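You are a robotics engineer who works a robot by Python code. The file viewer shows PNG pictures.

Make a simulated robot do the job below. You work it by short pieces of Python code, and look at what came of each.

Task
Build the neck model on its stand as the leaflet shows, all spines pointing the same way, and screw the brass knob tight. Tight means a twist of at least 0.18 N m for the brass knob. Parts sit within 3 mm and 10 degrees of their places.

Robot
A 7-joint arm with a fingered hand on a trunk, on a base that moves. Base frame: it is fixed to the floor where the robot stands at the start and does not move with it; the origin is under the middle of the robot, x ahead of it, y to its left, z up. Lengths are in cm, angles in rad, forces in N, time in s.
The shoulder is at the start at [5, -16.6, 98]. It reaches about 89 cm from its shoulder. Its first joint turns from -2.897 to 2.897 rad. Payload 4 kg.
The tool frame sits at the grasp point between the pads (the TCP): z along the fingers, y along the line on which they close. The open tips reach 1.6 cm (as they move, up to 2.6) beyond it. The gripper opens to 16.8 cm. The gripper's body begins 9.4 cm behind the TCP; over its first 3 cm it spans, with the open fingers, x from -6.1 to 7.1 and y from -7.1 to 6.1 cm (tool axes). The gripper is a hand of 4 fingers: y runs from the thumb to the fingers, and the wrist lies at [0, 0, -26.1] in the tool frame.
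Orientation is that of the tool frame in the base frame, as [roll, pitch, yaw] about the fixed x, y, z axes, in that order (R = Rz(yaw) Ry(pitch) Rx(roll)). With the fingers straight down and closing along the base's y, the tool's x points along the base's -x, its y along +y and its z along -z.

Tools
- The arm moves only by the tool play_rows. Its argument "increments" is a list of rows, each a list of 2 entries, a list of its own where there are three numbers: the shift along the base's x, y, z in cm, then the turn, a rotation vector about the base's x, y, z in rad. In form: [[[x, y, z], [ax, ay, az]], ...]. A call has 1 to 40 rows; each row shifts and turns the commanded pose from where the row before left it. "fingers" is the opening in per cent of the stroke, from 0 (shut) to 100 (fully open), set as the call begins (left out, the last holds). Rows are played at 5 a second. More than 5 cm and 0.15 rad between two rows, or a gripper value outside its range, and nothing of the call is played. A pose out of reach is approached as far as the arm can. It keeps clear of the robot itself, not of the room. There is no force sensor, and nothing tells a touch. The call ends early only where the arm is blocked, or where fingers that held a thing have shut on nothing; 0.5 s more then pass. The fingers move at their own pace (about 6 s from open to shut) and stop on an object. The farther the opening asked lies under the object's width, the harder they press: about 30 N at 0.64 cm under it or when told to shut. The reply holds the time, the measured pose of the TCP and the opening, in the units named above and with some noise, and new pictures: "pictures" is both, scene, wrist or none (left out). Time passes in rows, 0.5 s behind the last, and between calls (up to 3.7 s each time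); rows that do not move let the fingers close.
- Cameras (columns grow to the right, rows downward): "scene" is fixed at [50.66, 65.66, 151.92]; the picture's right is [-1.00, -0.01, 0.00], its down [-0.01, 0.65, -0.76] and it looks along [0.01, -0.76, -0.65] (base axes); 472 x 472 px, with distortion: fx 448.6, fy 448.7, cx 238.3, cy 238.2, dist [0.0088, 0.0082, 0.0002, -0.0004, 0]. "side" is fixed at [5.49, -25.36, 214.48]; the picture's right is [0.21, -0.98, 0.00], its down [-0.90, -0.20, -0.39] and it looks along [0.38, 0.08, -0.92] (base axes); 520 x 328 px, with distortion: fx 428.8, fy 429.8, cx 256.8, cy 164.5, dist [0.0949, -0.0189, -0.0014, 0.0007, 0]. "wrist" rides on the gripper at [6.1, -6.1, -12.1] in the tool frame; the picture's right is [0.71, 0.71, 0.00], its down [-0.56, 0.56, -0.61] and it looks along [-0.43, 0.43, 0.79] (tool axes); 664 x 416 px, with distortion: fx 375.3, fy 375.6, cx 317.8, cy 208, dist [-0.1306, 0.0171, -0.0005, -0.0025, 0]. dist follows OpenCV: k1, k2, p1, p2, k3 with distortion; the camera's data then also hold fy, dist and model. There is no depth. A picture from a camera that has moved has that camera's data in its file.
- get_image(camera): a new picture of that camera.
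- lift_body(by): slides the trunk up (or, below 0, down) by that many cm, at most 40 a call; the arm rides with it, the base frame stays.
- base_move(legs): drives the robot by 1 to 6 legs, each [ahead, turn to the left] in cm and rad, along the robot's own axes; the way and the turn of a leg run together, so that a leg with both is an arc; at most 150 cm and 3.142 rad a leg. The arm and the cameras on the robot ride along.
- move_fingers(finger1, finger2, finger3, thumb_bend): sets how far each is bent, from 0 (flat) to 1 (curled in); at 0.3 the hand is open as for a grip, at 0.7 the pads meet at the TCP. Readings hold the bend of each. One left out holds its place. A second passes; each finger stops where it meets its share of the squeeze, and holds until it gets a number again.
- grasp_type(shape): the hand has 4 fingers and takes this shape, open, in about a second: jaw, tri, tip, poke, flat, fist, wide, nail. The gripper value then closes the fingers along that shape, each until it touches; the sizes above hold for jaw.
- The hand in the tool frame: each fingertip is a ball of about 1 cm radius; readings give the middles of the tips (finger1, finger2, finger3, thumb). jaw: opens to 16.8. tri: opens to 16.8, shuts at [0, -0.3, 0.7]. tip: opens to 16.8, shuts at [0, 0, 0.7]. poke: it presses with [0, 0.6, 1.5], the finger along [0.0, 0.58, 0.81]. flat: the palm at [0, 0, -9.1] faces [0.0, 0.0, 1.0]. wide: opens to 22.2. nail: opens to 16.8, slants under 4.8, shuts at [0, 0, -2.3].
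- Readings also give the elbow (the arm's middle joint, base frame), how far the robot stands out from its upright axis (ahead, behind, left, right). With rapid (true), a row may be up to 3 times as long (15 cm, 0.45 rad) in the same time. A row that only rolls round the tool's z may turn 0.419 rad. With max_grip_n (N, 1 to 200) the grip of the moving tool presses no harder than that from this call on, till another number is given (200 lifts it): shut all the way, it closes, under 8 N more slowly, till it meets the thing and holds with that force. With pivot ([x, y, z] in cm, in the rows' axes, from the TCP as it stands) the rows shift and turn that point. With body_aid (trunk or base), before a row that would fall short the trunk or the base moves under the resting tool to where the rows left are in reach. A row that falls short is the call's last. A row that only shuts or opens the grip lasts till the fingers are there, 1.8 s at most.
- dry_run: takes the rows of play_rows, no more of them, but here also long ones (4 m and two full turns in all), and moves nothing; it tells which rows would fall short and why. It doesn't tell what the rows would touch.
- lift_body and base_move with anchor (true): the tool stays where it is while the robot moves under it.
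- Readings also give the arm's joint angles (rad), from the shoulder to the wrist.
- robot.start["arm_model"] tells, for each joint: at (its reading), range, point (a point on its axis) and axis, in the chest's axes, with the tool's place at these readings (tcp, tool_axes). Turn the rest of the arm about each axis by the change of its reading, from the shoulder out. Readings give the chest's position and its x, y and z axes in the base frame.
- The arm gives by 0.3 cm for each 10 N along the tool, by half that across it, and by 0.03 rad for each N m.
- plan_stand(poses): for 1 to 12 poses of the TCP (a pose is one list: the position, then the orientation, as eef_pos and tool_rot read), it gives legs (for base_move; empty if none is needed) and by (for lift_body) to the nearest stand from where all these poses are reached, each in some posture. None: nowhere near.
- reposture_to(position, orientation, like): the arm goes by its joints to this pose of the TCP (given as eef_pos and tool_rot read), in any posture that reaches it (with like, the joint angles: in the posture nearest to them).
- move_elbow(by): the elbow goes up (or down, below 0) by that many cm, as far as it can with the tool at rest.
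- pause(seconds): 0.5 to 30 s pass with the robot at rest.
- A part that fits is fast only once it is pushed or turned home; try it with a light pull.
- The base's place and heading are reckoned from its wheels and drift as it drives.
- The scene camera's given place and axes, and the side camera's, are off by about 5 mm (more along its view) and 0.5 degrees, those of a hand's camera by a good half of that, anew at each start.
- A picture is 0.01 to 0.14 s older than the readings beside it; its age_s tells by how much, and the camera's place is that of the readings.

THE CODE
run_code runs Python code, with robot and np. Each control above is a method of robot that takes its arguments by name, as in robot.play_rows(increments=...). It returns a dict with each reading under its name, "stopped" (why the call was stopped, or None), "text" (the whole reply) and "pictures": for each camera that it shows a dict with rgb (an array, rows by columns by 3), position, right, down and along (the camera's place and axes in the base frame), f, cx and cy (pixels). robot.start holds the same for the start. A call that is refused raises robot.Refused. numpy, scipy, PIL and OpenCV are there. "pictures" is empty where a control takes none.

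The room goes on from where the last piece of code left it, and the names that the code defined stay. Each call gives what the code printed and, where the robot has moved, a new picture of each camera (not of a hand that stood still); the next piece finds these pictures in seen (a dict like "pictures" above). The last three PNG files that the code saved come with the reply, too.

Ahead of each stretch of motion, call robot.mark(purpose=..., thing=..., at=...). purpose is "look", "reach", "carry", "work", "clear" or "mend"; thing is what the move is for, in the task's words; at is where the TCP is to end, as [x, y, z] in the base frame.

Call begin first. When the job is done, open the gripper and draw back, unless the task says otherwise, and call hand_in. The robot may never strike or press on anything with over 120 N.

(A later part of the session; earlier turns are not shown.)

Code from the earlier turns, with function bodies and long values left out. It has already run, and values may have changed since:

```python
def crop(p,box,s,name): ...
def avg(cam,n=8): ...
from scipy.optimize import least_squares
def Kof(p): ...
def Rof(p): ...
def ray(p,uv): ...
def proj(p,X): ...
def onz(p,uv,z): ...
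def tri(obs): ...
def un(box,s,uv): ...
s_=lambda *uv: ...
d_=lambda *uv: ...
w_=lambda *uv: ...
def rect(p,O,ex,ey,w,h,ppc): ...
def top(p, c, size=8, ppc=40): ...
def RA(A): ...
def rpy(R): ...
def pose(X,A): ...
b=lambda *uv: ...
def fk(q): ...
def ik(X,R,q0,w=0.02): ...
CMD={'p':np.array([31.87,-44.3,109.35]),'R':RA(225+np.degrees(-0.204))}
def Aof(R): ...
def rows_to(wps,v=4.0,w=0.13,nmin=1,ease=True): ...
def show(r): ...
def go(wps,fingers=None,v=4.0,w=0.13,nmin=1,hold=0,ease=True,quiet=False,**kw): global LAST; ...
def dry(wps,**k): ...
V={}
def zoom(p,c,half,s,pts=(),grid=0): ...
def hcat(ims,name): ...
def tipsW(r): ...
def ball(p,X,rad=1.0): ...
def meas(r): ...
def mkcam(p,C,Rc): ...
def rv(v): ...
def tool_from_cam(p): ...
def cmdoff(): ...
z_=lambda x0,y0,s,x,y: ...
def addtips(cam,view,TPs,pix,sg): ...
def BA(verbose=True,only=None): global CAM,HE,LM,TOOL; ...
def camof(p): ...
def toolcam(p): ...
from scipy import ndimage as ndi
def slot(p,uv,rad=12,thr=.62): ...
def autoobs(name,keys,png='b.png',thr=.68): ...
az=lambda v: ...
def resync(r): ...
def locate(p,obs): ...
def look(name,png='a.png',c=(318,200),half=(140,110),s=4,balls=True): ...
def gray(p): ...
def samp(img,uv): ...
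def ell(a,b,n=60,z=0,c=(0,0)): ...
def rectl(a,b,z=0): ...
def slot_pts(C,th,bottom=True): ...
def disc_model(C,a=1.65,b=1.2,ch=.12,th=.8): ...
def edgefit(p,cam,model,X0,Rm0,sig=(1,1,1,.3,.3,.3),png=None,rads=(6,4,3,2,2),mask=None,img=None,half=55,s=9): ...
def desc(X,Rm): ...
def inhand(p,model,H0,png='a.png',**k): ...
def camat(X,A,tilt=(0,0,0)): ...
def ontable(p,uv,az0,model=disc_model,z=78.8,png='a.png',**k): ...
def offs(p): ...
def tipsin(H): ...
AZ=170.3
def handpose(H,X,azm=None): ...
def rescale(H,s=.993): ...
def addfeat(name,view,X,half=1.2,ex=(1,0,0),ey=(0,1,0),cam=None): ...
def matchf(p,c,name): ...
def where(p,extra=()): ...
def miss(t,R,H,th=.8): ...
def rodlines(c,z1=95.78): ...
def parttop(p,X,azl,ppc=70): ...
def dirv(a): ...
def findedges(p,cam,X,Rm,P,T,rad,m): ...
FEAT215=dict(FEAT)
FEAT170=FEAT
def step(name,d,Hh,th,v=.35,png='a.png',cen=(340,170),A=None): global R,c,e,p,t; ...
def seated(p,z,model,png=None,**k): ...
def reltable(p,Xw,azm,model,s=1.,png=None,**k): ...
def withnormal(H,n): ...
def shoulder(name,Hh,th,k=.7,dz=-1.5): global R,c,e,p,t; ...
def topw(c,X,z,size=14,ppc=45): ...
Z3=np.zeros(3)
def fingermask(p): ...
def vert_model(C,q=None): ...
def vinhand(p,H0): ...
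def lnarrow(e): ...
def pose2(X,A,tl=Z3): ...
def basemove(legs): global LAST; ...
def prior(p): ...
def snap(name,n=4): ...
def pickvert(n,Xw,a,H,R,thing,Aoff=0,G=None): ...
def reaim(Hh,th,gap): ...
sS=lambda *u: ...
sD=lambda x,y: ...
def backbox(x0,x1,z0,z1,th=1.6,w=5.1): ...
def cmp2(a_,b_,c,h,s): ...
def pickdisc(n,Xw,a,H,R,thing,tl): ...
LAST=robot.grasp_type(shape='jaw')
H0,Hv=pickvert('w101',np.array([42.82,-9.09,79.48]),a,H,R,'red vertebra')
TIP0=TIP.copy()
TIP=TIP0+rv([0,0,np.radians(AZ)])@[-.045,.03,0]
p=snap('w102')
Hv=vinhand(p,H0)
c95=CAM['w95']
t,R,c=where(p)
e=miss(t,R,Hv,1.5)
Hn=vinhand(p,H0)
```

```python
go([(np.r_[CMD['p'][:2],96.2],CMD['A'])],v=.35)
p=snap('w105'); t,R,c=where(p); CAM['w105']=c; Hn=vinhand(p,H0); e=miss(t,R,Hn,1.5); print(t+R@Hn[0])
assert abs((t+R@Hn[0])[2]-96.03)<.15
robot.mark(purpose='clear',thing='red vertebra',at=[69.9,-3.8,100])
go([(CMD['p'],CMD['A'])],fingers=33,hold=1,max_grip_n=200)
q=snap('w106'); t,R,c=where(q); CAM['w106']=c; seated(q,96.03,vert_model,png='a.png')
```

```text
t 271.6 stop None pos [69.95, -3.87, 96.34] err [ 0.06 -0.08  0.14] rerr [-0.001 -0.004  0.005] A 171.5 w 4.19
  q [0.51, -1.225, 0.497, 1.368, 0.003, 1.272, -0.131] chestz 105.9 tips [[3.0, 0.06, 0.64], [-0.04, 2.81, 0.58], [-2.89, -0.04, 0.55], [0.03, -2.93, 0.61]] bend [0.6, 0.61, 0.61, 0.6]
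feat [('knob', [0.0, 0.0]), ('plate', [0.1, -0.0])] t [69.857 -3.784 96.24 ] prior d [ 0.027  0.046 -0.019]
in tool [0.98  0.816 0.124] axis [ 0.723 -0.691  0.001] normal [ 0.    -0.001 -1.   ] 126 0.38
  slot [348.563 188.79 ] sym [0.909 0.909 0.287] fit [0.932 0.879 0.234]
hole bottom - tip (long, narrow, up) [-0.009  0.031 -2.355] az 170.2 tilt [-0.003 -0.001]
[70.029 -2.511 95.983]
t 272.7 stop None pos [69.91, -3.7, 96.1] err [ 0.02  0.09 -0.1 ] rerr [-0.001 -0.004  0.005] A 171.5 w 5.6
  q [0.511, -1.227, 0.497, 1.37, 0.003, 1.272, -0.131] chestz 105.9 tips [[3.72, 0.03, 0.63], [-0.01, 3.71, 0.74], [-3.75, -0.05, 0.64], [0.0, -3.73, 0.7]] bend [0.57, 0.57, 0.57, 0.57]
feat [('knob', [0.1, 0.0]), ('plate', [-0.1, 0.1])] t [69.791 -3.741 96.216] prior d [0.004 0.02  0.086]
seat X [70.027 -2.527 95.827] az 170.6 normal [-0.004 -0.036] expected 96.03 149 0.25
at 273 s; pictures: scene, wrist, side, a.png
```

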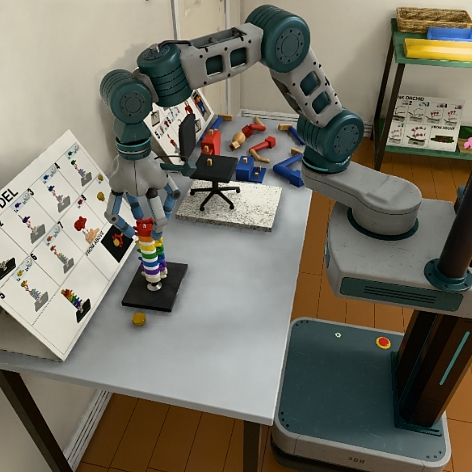

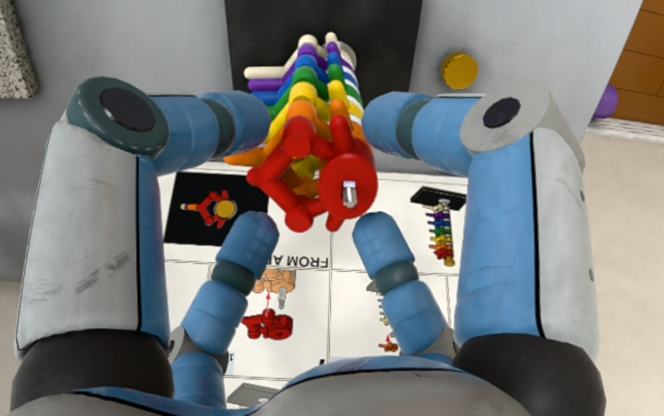

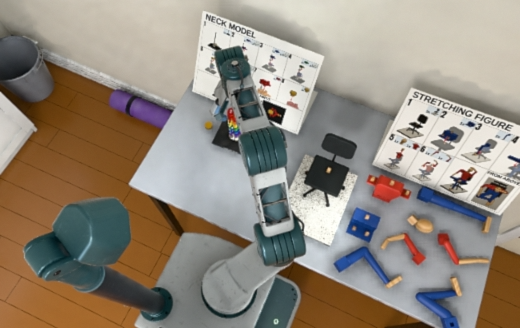

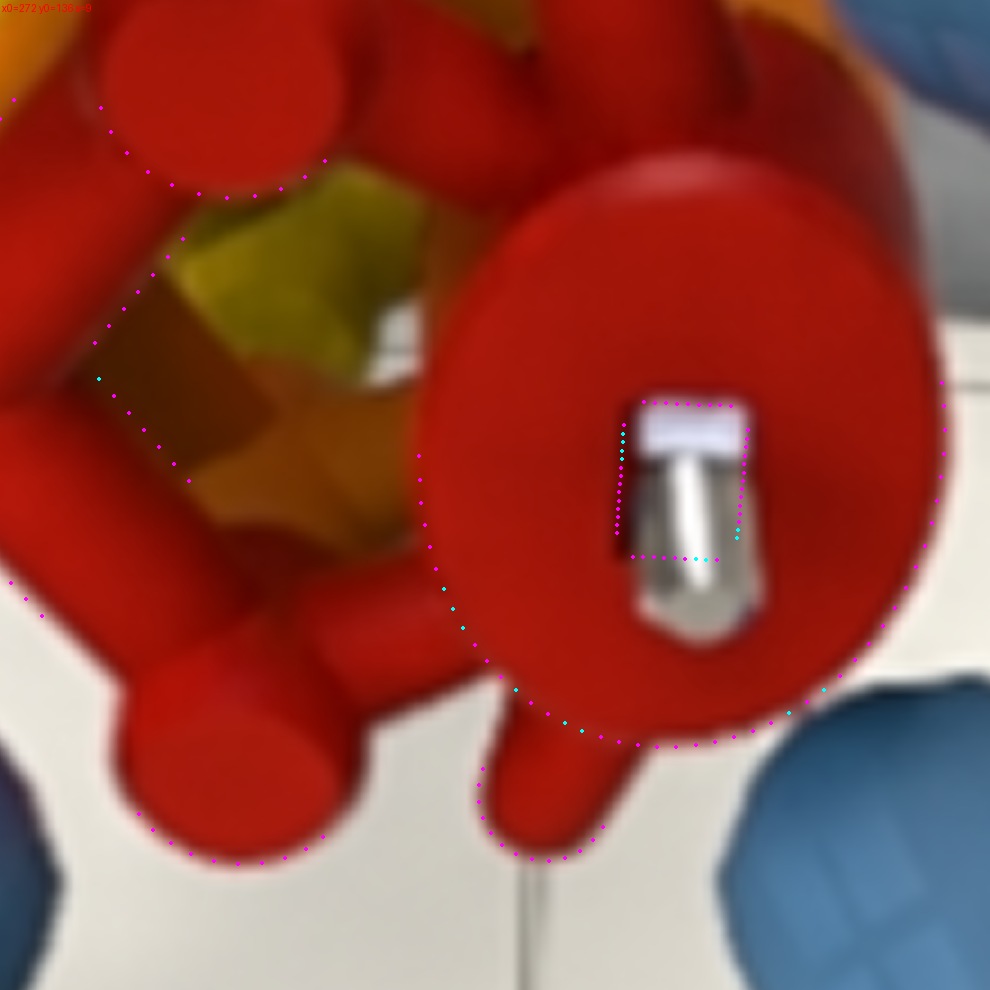

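```python
XK=np.array([71.82,7.08,79.81])
L=[]
for k,v in V.items():
    try:
        cc=CAM.get(k) or camof(v)
        d=XK-cc['position']
        if d@cc['along']>0:
            u=proj(cc,XK)
            if 15<u[0]<650 and 15<u[1]<400:
                px=v['f32'][int(u[1]),int(u[0])]
                if px[0]>1.6*px[2]+20: L.append((k,u.round(),round(np.linalg.norm(d)),round(np.degrees(np.arcsin(-d[2]/np.linalg.norm(d))))))
    except Exception as ex: pass
print(L)
near=sorted(L,key=lambda x:x[2])[:3]; low=sorted(L,key=lambda x:x[3])[:3]
hcat([zoom(V[k],u,(36,36),7) for k,u,_,_ in near],'a.png'); hcat([zoom(V[k],u,(30,30),8) for k,u,_,_ in low],'b.png')
hcat([zoom(V['w92'],(340,196),(45,45),8).rotate(180),zoom(V['w106'],(440,228),(45,45),8).rotate(180)],'c.png')
```

```text
[('w2', array([396., 239.]), 49, 46), ('w3', array([320., 340.]), 32, 32), ('w0', array([264., 336.]), 78, 32), ('w1', array([417., 349.]), 84, 29), ('w21', array([390., 132.]), 36, 61), ('w22', array([396., 146.]), 33, 59), ('w23', array([397., 153.]), 32, 58), ('w24', array([399., 156.]), 32, 57), ('w25', array([412., 201.]), 27, 50), ('w26', array([412., 202.]), 27, 50), ('w31', array([443.,  49.]), 37, 67), ('w32', array([451.,  60.]), 34, 65), ('w33', array([456.,  64.]), 33, 65), ('w34', array([458.,  66.]), 32, 64), ('w41', array([408., 139.]), 33, 59), ('w42', array([410., 146.]), 32, 58), ('w43', array([411., 150.]), 31, 57), ('w44', array([424., 195.]), 26, 50), ('w49', array([452.,  58.]), 34, 66), ('w50', array([453.,  60.]), 34, 65), ('w51', array([455.,  63.]), 33, 65), ('w52', array([458.,  66.]), 32, 64), ('w54', array([426., 124.]), 37, 60), ('w57', array([411., 138.]), 33, 59), ('w58', array([412., 146.]), 32, 58), ('w59', array([413., 149.]), 31, 57), ('w60', array([424., 197.]),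 26, 50), ('w63', array([452.,  61.]), 34, 65), ('w64', array([456.,  66.]), 33, 65), ('w65', array([459.,  68.]), 32, 64), ('w69', array([407., 137.]), 33, 58), ('w69b', array([407., 137.]), 33, 58), ('w70', array([403., 126.]), 33, 57), ('w71', array([407., 139.]), 32, 56), ('w72', array([408., 144.]), 31, 56), ('w73', array([419., 183.]), 27, 50), ('w76', array([450.,  63.]), 34, 65), ('w77', array([454.,  66.]), 33, 65), ('w78', array([457.,  69.]), 32, 64), ('w87', array([404., 132.]), 33, 58), ('w88', array([409., 143.]), 32, 58), ('w89', array([411., 149.]), 31, 57), ('w90', array([417., 170.]), 29, 53), ('w91', array([392., 123.]), 36, 62), ('w92', array([438.,  92.]), 36, 63), ('w95', array([450.,  58.]), 34, 65), ('w96', array([455.,  63.]), 33, 65), ('w97', array([457.,  65.]), 32, 64), ('w98', array([467.,  74.]), 30, 62), ('w99', array([466.,  75.]), 30, 62), ('w102', array([451.,  59.]), 34, 65), ('w103', array([456.,  63.]), 33, 65), ('w104', array([458.,  66.]), 32, 64), ('w105', array([461.,  70.]), 32, 63), ('w106', array([461.,  71.]), 32, 63)]
at 273 s; pictures: a.png, b.png, c.png
```

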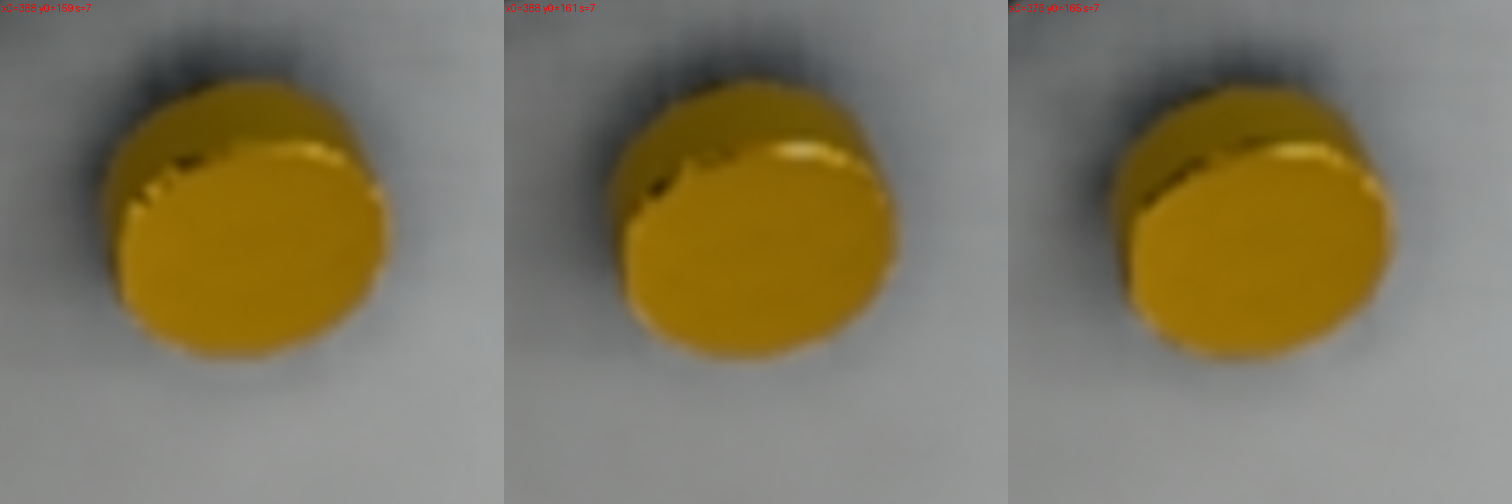

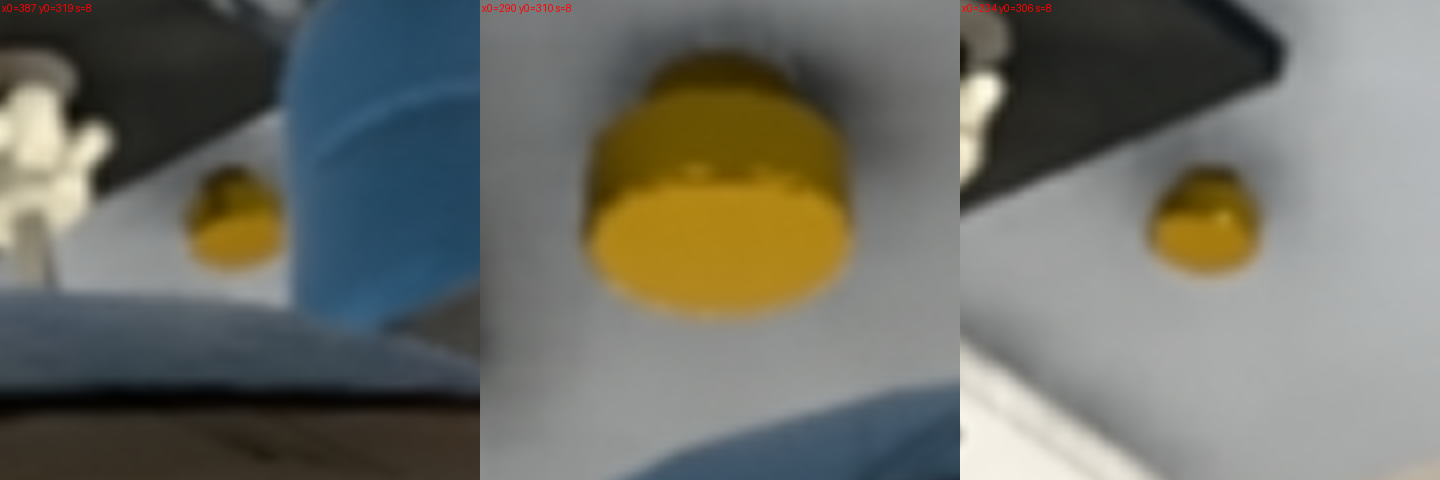

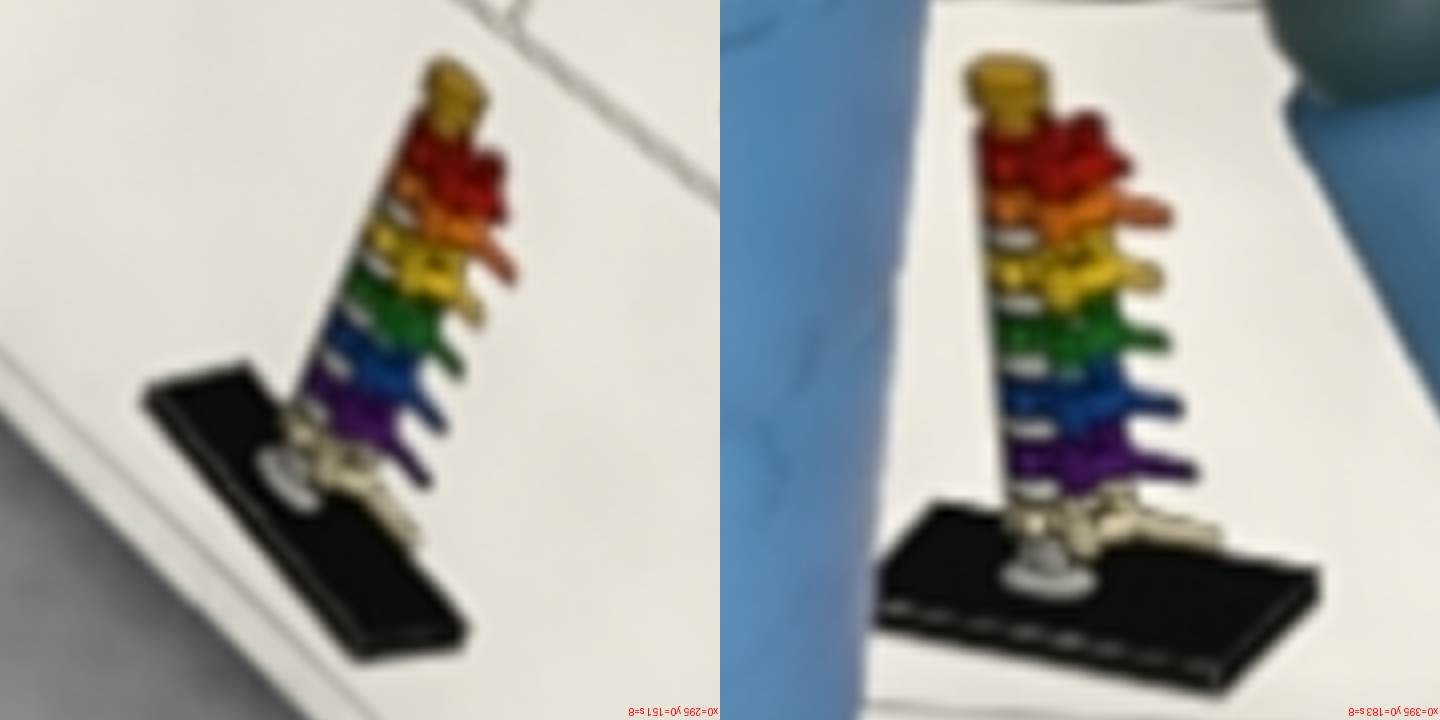

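```python
KP=dict(r=1.3,h=1.2,f=.08)
def knob_model(C,q=None):
    q=q or KP; P=[];T=[]
    for t_ in np.linspace(0,2*np.pi,90,endpoint=False):
        n=np.array([np.cos(t_),np.sin(t_),0]); tan=np.array([-n[1],n[0],0]); v=C-n*q['r']; v/=np.linalg.norm(v)
        m=np.array([v[2],-(v@n)]); m/=np.linalg.norm(m)   # fillet normal (radial, up) at the silhouette
        zc=-q['f'] if m[1]>0 else -q['h']+q['f']
        P.append(n*(q['r']-q['f']+q['f']*m[0])+[0,0,zc+q['f']*m[1]]);T.append(tan)
    return np.array(P),np.array(T)
views=['w3','w25','w44','w60','w73','w90','w91','w34','w52','w65','w78','w105']
cams={k:(CAM.get(k) or camof(V[k])) for k in views}
def edges_of(p,cam,X,P,T,rad):
    U=proj(cam,X+P); d=proj(cam,X+P+.01*T)-U; d/=np.linalg.norm(d,axis=1)[:,None]; N=np.c_[d[:,1],-d[:,0]]
    ss=np.arange(-rad,rad+.01,.1); Q=U[:,None]+N[:,None]*ss[None,:,None]; g=p['f32']
    G=sum((samp(g[...,k],Q+N[:,None]*.7)-samp(g[...,k],Q-N[:,None]*.7))**2 for k in range(3))
    G=ndi.gaussian_filter1d(np.sqrt(G),3,axis=1); j=G.argmax(1); return Q[np.arange(len(j)),j],N,(j>0)&(j<len(ss)-1)
x=np.r_[XK,1.3,1.2,np.zeros(2*len(views))]
for rad in (4,3,2):
    E={}
    for i,k in enumerate(views):
        Xi=x[:3]+np.r_[x[5+2*i:7+2*i],0]; P,T=knob_model(cams[k]['position']-XK,dict(r=x[3],h=x[4],f=.08)); E[k]=edges_of(V[k],cams[k],Xi,P,T,rad)
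    def ff(x):
        o=[x[5:]/.05]
        for i,k in enumerate(views):
            Xi=x[:3]+np.r_[x[5+2*i:7+2*i],0]; P,T=knob_model(cams[k]['position']-XK,dict(r=x[3],h=x[4],f=.08)); Ek,N,ok=E[k]
            o.append((((proj(cams[k],Xi+P)-Ek)*N).sum(1)/1.0)[ok])
        return np.concatenate(o)
    so=least_squares(ff,x,loss='soft_l1'); x=so.x; print(x[:5],np.median(np.abs(so.fun[24:])))
print(x[5:].reshape(-1,2))
KP.update(r=x[3],h=x[4]); XK=x[:3].copy()
circ=lambda X,r:np.array([X+[r*np.cos(a_),r*np.sin(a_),0] for a_ in np.linspace(0,2*np.pi,50)])
Xi=XK+np.r_[x[5:7],0]; cc=cams['w3']
zoom(V['w3'],proj(cc,Xi-[0,0,.7]),(28,28),16,[proj(cc,circ(Xi,x[3])),proj(cc,circ(Xi-[0,0,x[4]],x[3])),proj(cc,circ(Xi-[0,0,2.0],.8))]).save('a.png')
```

```text
[71.865  7.107 79.879  1.308  1.191] 0.1653062418575038
[71.857  7.097 79.878  1.318  1.148] 0.15222105471831127
[71.85   7.091 79.878  1.324  1.113] 0.16072045312026906
[[-0.02  -0.008]
 [-0.02   0.019]
 [-0.018 -0.03 ]
 [-0.027  0.019]
 [ 0.072  0.062]
 [-0.024  0.035]
 [ 0.064  0.074]
 [ 0.007 -0.02 ]
 [-0.018 -0.02 ]
 [ 0.011 -0.029]
 [ 0.025 -0.022]
 [-0.005 -0.034]]
at 273 s; pictures: a.png
```

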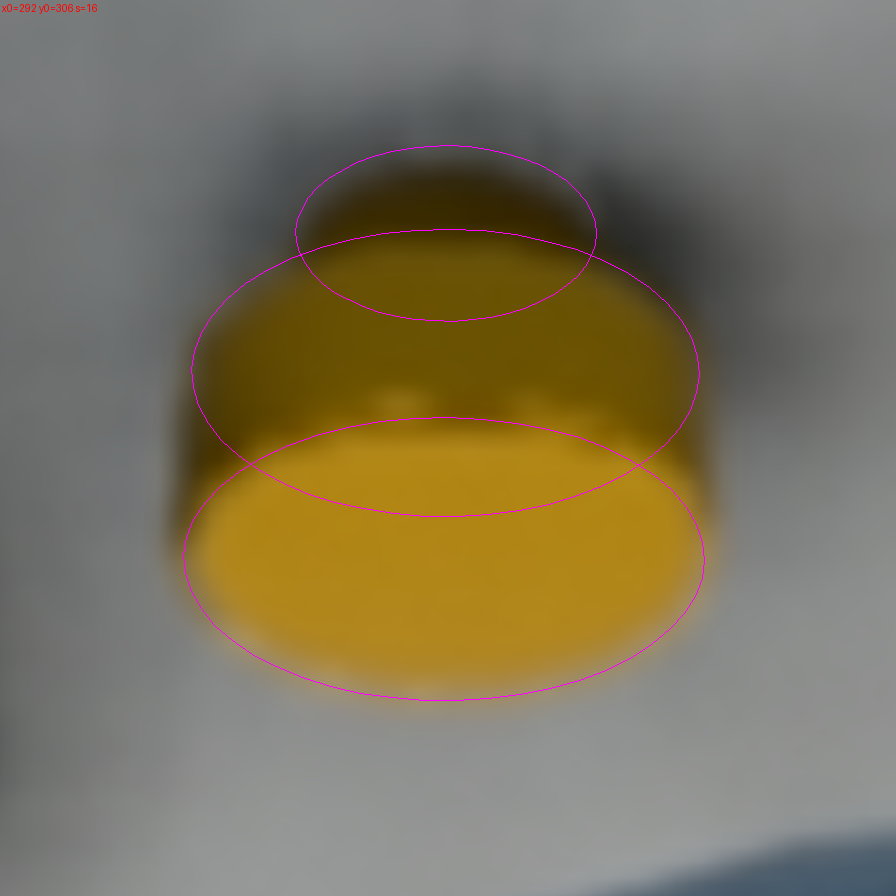

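```python
ODO=np.array([-.01,-.04,0])
gK=np.r_[XK[:2]+[.02,-.04],82.6]
robot.mark(purpose='reach',thing='brass knob',at=[float(gK[0]),float(gK[1]),79.95])
go([(np.r_[CMD['p'][:2],98.8],CMD['A']),(np.r_[70.6,0,100],170),(np.r_[gK[:2]+[0,-.3],98],170,Z3),(np.r_[gK[:2],93],170,Z3),(gK,170,Z3)],v=2.2,fingers=31)
p=snap('w107'); H,R,_=reltable(p,XK,170,knob_model,png='a.png',rads=(8,5,3,2,2))
```

```text
t 276.3 stop None pos [71.83, 7.12, 82.54] err [-0.04  0.07 -0.06] rerr [-0.002 -0.001  0.002] A 170.1 w 5.17
  q [0.309, -1.169, 0.866, 1.241, 0.002, 1.033, 0.042] chestz 105.96 tips [[3.44, -0.01, 0.81], [-0.02, 3.53, 0.63], [-3.58, 0.11, 0.55], [0.0, -3.42, 0.7]] bend [0.58, 0.58, 0.58, 0.58]
in tool [ 0.074 -0.152  2.417] world [71.615  7.11  80.08 ] az 170.7 [0. 0.] 90 0.17
at 276 s; pictures: scene, wrist, side, a.png
```

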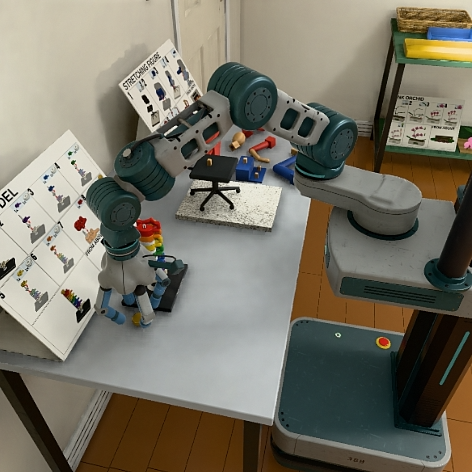

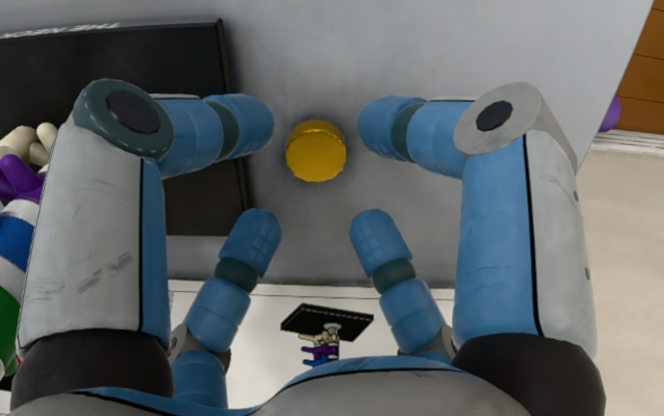

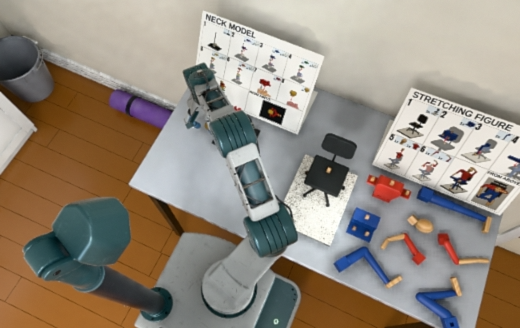

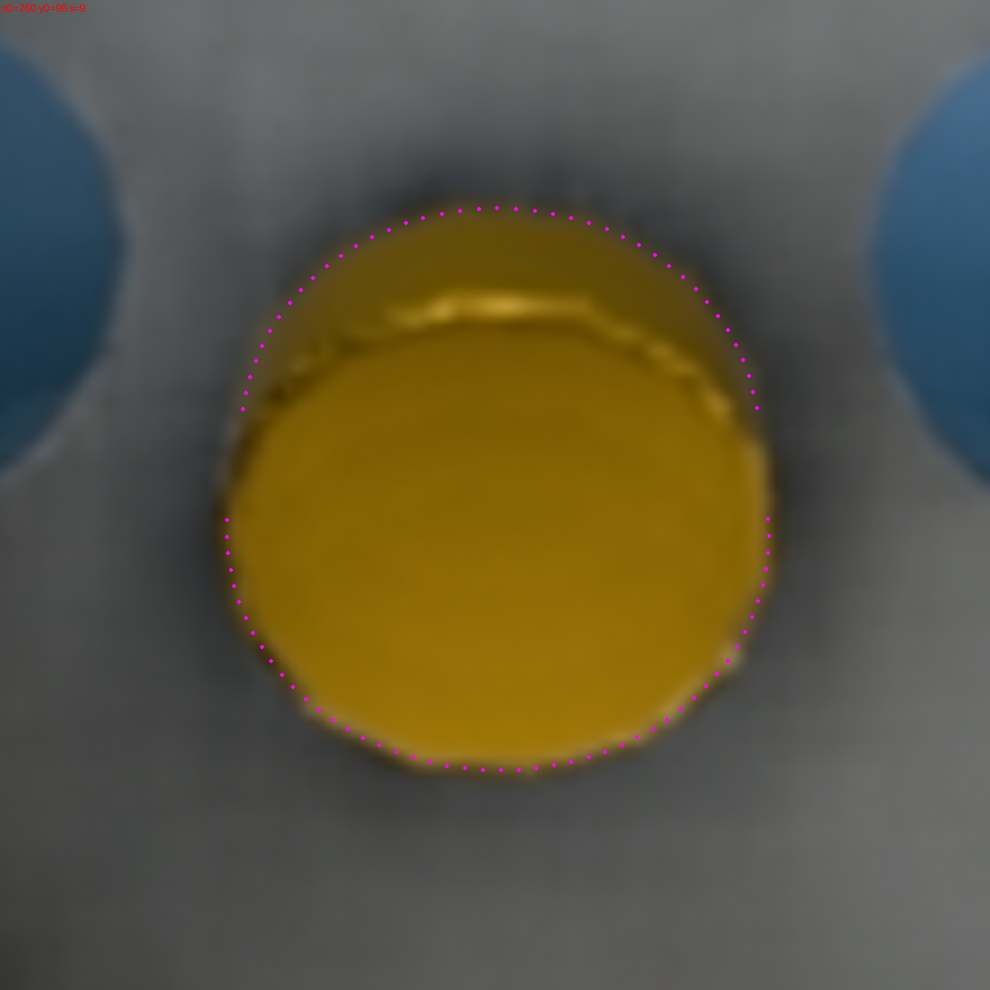

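```python
KP.update(r=1.345,h=1.13)
H,R,_=reltable(p,XK,170,knob_model,rads=(8,5,3,2,2))
GK=np.array([0,0,.08]); d=R@(H[0]-GK); print(d)
go([(CMD['p']+d,170)],v=1.1,fingers=24)
p=snap('w108'); H0,R,_=reltable(p,XK,170,knob_model,png='a.png',rads=(8,5,3,2,2))
```

```text
in tool [-0.025 -0.056  2.649] world [71.751  7.084 79.848] az 170.1 [0. 0.] 90 0.18
[-0.03  -0.056 -2.569]
t 277.6 stop None pos [71.84, 7.06, 80.08] err [-0.    0.07  0.05] rerr [-0.001 -0.002  0.002] A 170.1 w 4.08
  q [0.309, -1.169, 0.911, 1.255, 0.002, 0.974, 0.042] chestz 105.96 tips [[2.97, 0.06, 0.68], [-0.02, 3.01, 0.56], [-3.0, 0.02, 0.74], [0.0, -2.86, 0.62]] bend [0.61, 0.61, 0.6, 0.6]
in tool [ 0.011 -0.008  0.03 ] world [71.781  7.09  80.022] az 170.0 [0. 0.] 90 0.21
at 278 s; pictures: scene, wrist, side, a.png
```

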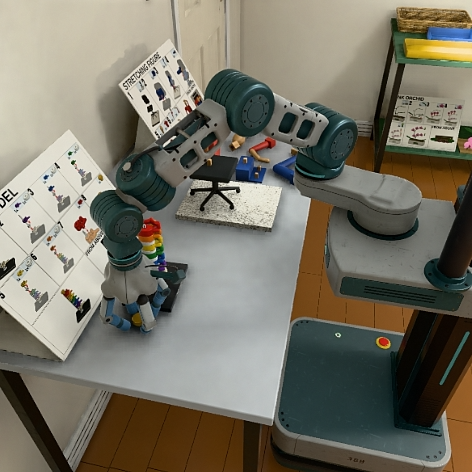

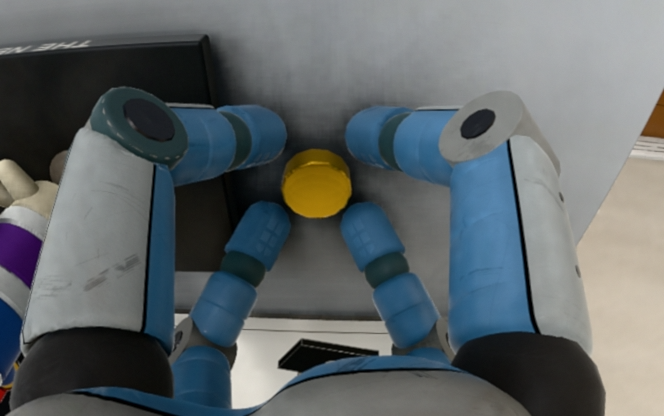

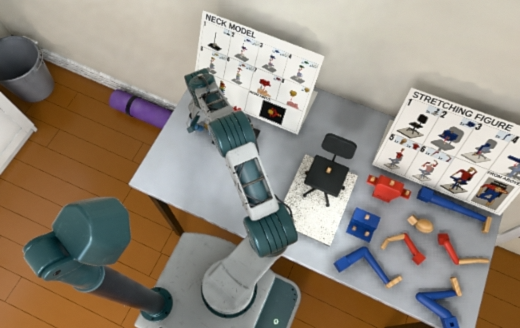

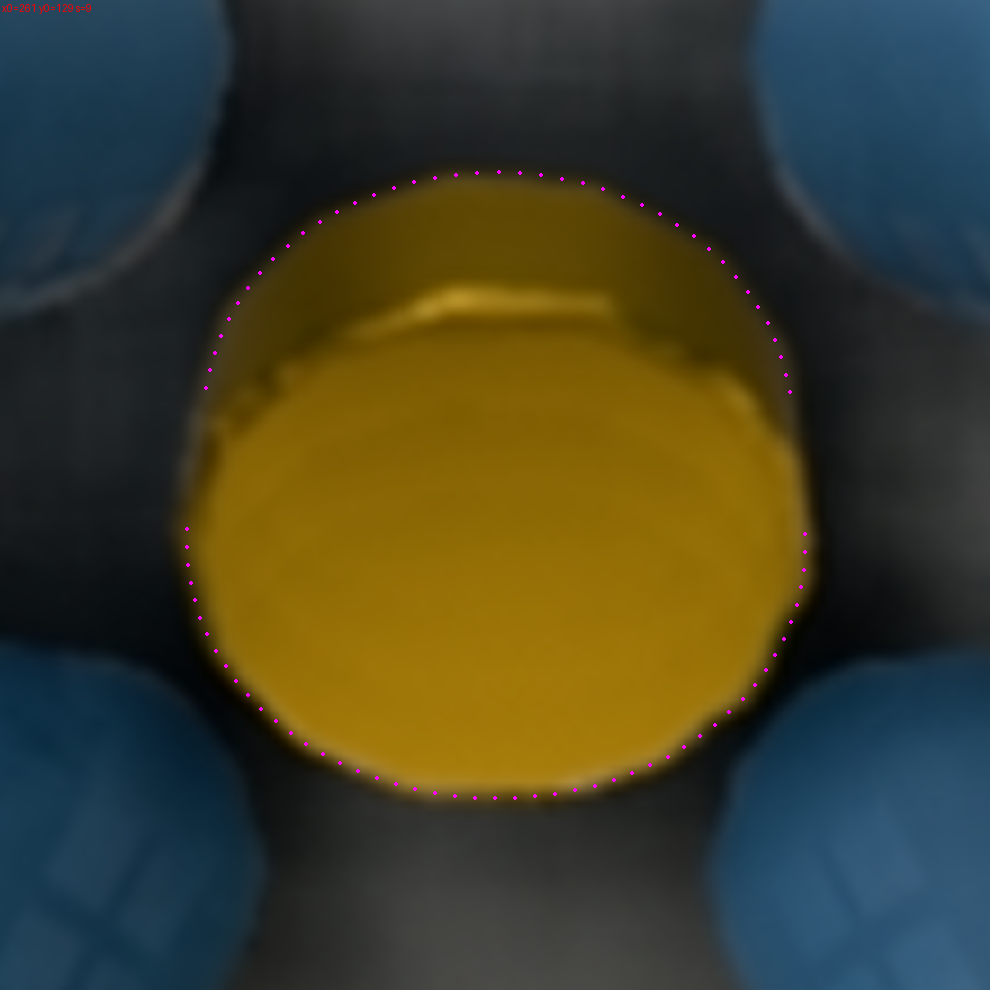

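```python
go([(CMD['p'],CMD['A'])],fingers=0,hold=1,max_grip_n=8); assert 2.2<LAST['grip_width']<3.0
p=snap('w109'); SK=(1,1,1,.02,.02,.001)
Hk=inhand(p,knob_model,H0,png='a.png',rads=(4,3,2,2),sig=SK); print(tool_from_cam(p)[0])
robot.mark(purpose='carry',thing='brass knob',at=[70.0,-2.5,98.9])
go([(CMD['p']+[0,0,2.5],CMD['A'])],v=1.2)
p=snap('w110'); Hk=inhand(p,knob_model,H0,png='b.png',rads=(4,3,2,2),sig=SK)
```

```text
t 279.2 stop None pos [71.84, 7.04, 80.06] err [-0.    0.05  0.03] rerr [-0.001 -0.002  0.002] A 170.1 w 2.41
  q [0.309, -1.169, 0.911, 1.255, 0.002, 0.974, 0.042] chestz 105.96 tips [[2.03, 0.04, 0.65], [0.02, 2.17, 0.62], [-2.05, 0.02, 0.57], [0.01, -1.96, 0.56]] bend [0.65, 0.65, 0.65, 0.64]
in tool [ 0.008  0.03  -0.019] axis [ 0.708 -0.706 -0.01 ] normal [-0.001  0.012 -1.   ] 20 0.15
[71.765  7.169 80.003]
t 280.3 stop None pos [71.83, 7.1, 82.54] err [-0.01  0.11  0.01] rerr [-0.001 -0.002  0.002] A 170.1 w 2.41
  q [0.304, -1.164, 0.859, 1.255, 0.002, 1.026, 0.04] chestz 105.96 tips [[2.03, 0.04, 0.65], [0.02, 2.17, 0.62], [-2.05, 0.02, 0.57], [0.01, -1.96, 0.56]] bend [0.65, 0.65, 0.65, 0.64]
in tool [-0.055  0.076  0.087] axis [ 0.708 -0.706 -0.008] normal [-0.003  0.009 -1.   ] 21 0.09
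at 280 s; pictures: scene, wrist, side, a.png, b.png
```

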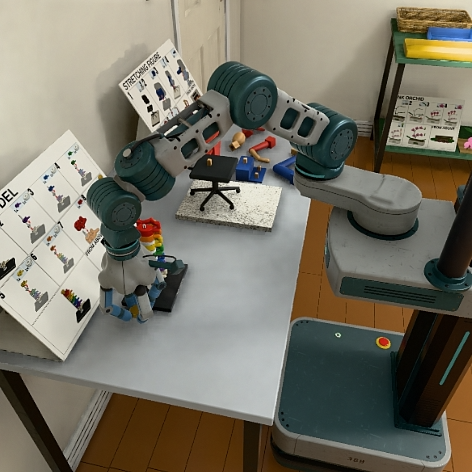

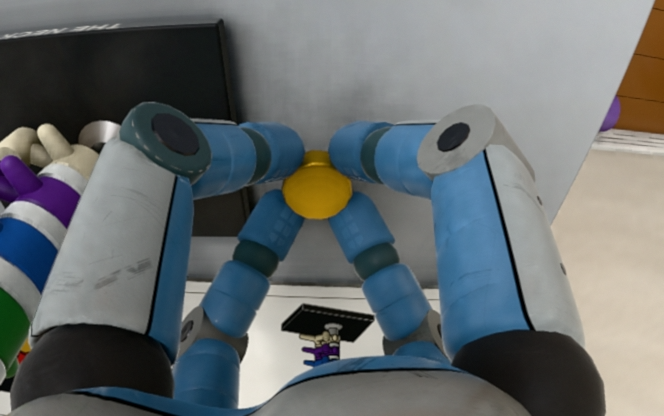

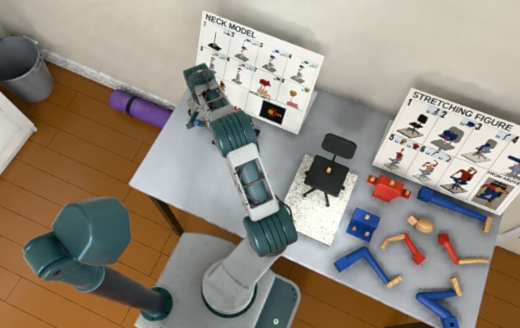

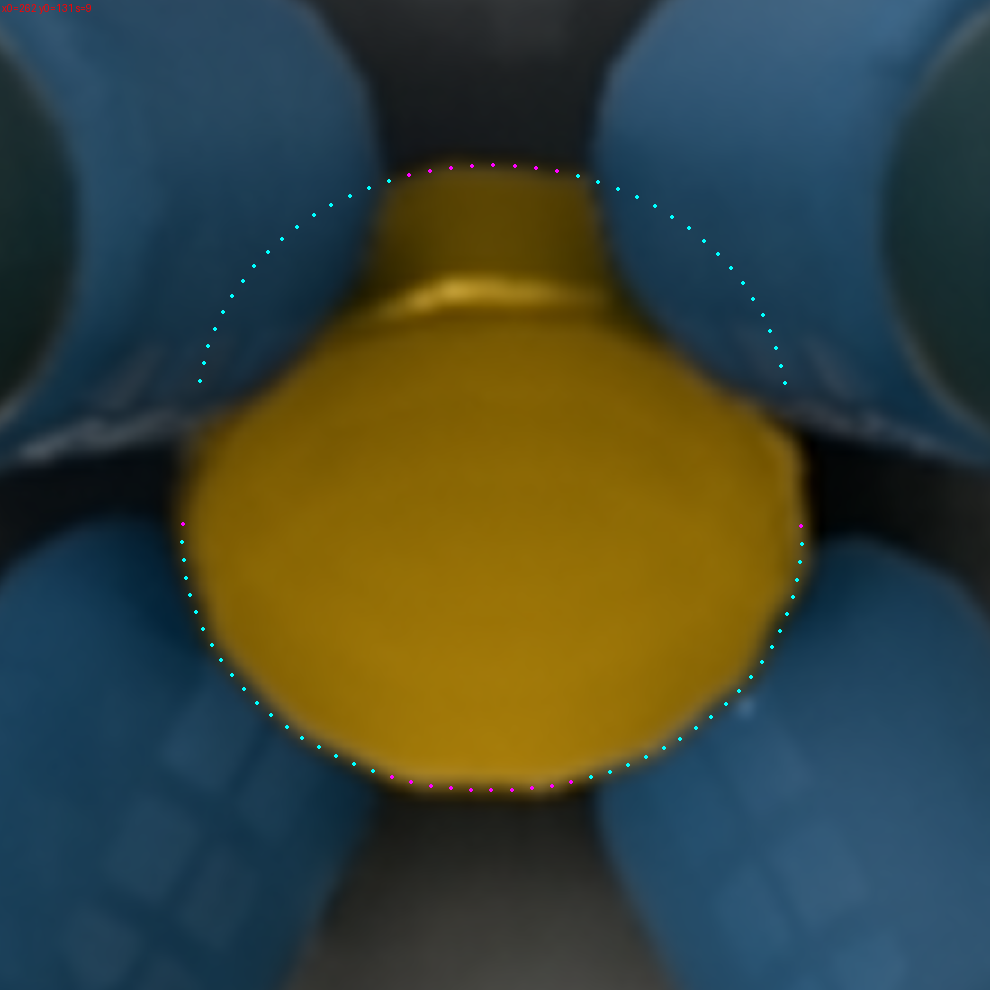

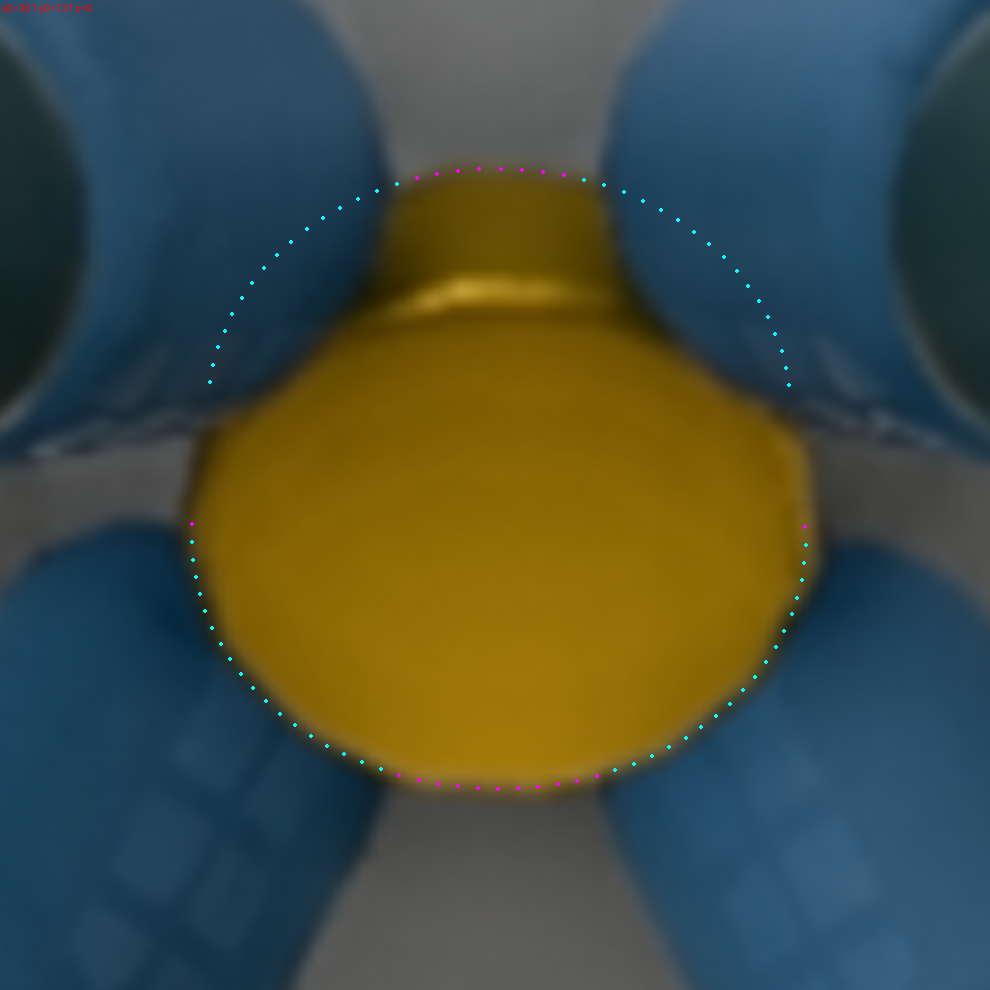

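```python
Hk=(np.array([-.005,.035,.08]),H0[1]); KB=2.1
FEAT170.pop('knob',None); FEAT215.pop('knob',None)
A1=325
tK=np.r_[TIP[:2],100.8]-np.r_[(RA(A1)@Hk[0])[:2],0]-[0,.03,0]
wps=[(np.r_[72,8.8,88],182),(np.r_[72,8.8,95.5],232),(np.r_[71.2,4,101.2],285),(tK,A1,Z3)]
dry(wps,v=2.4,w=.14)
go(wps,v=2.4,w=.14)
p=snap('w111'); c=camof(p)
Hn=inhand(p,knob_model,Hk,png=None,rads=(4,3,2,2),sig=SK)
zoom(p,(318,130),(95,105),5,rodlines(c)).save('a.png')
```

```text
23 every row is in reach
fingertips at the last pose, as now bent (base frame): [[70.4, -4.5, 100.2], [68.0, -2.8, 100.2], [69.7, -0.4, 100.2], [72.0, -2.1, 100.2]]
t 285.3 stop None pos [70.03, -2.49, 100.82] err [-0.04  0.02  0.02] rerr [-0.001  0.004  0.001] A 325.1 w 2.44
  q [0.663, -1.335, 0.705, 0.873, -0.517, 1.567, -2.334] chestz 105.9 tips [[2.03, 0.04, 0.65], [0.02, 2.17, 0.62], [-2.05, 0.02, 0.57], [0.01, -1.96, 0.56]] bend [0.65, 0.65, 0.65, 0.64]
in tool [-0.029  0.071  0.088] axis [ 0.708 -0.706 -0.006] normal [ 0.015  0.023 -1.   ] 24 0.16
at 285 s; pictures: scene, wrist, side, a.png
```

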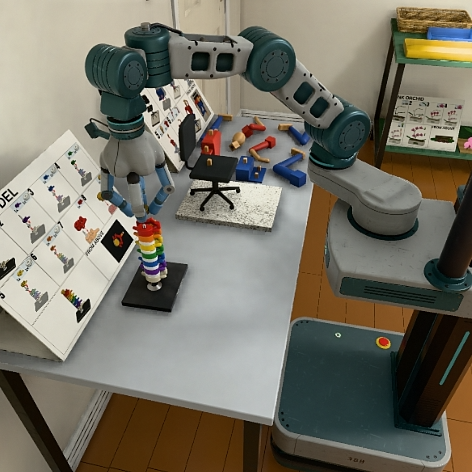

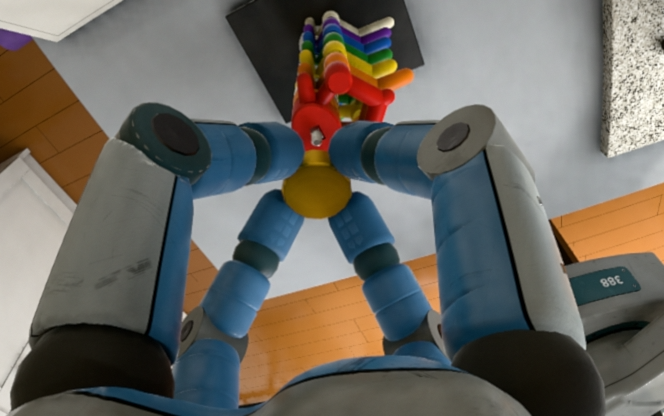

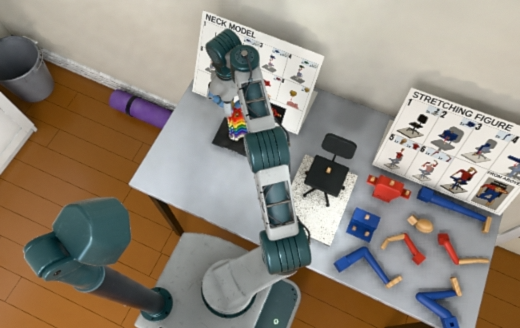

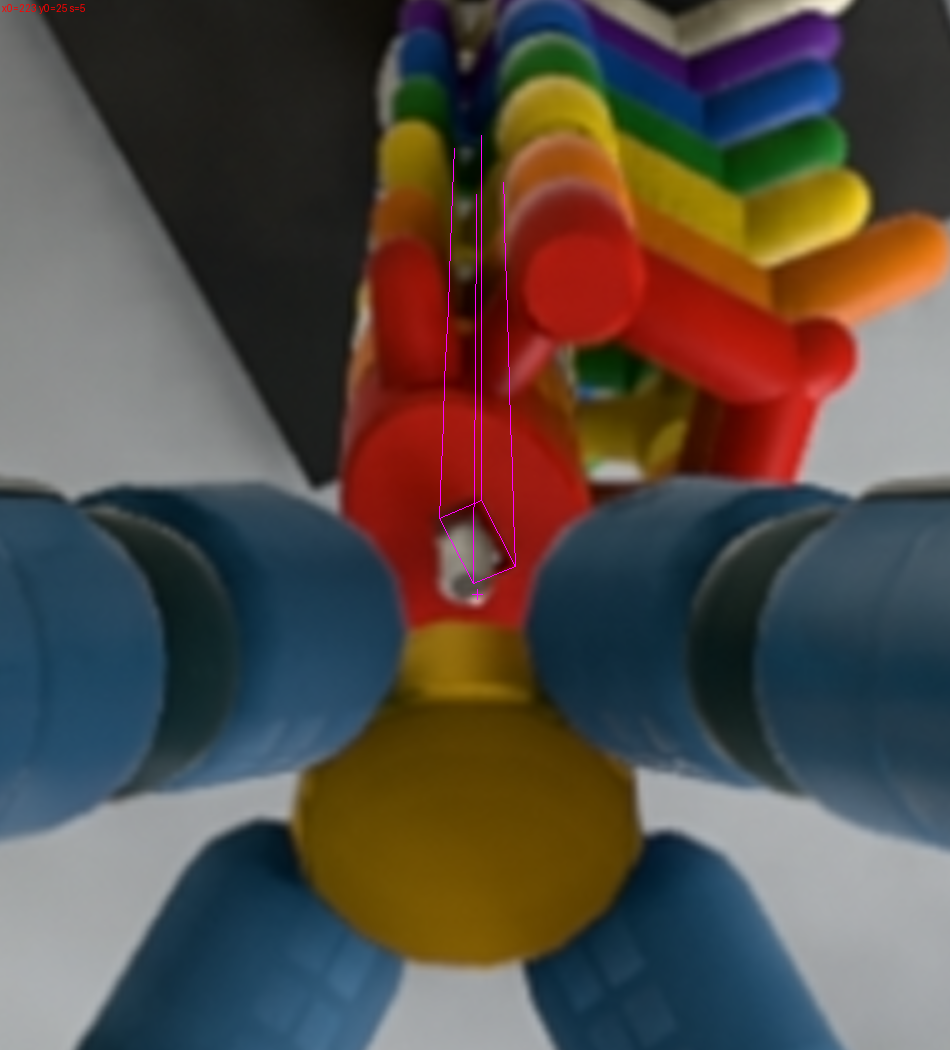

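```python
FEAT=dict(FEAT170); [FEAT.pop(k,None) for k in('spn','trv')]
t,R,c=where(p); CAM['w111']=c; e=miss(t,R,Hk,KB-.08)
X,Rm,i=edgefit(p,c,vert_model,np.r_[TIP[:2],95.95],rv([0,0,np.radians(AZ)]),sig=(.3,.3,.05,.03,.03,.1),png='b.png'); print(desc(X,Rm),i)
u=proj(c,TIP); print(u, proj(c,TIP0))
zoom(p,(317,140),(18,18),24,[u,proj(c,circ(TIP,.17)),proj(c,np.r_[(t+R@Hk[0])[:2],TIP[2]])]).save('a.png')
```

```text
no features
hole bottom - tip (long, narrow, up) [-0.029 -0.051  1.879] az -35.0 tilt [0.001 0.001]
X [70.352 -2.609 96.788] az 171.5 normal [0.112 0.004] {'n': 90, 'med': 0.54, 'sd': array([0.013, 0.01 , 0.038, 0.015, 0.011, 0.005])}
[318.428 143.808] [318.256 144.8  ]
at 285 s; pictures: b.png, a.png
```

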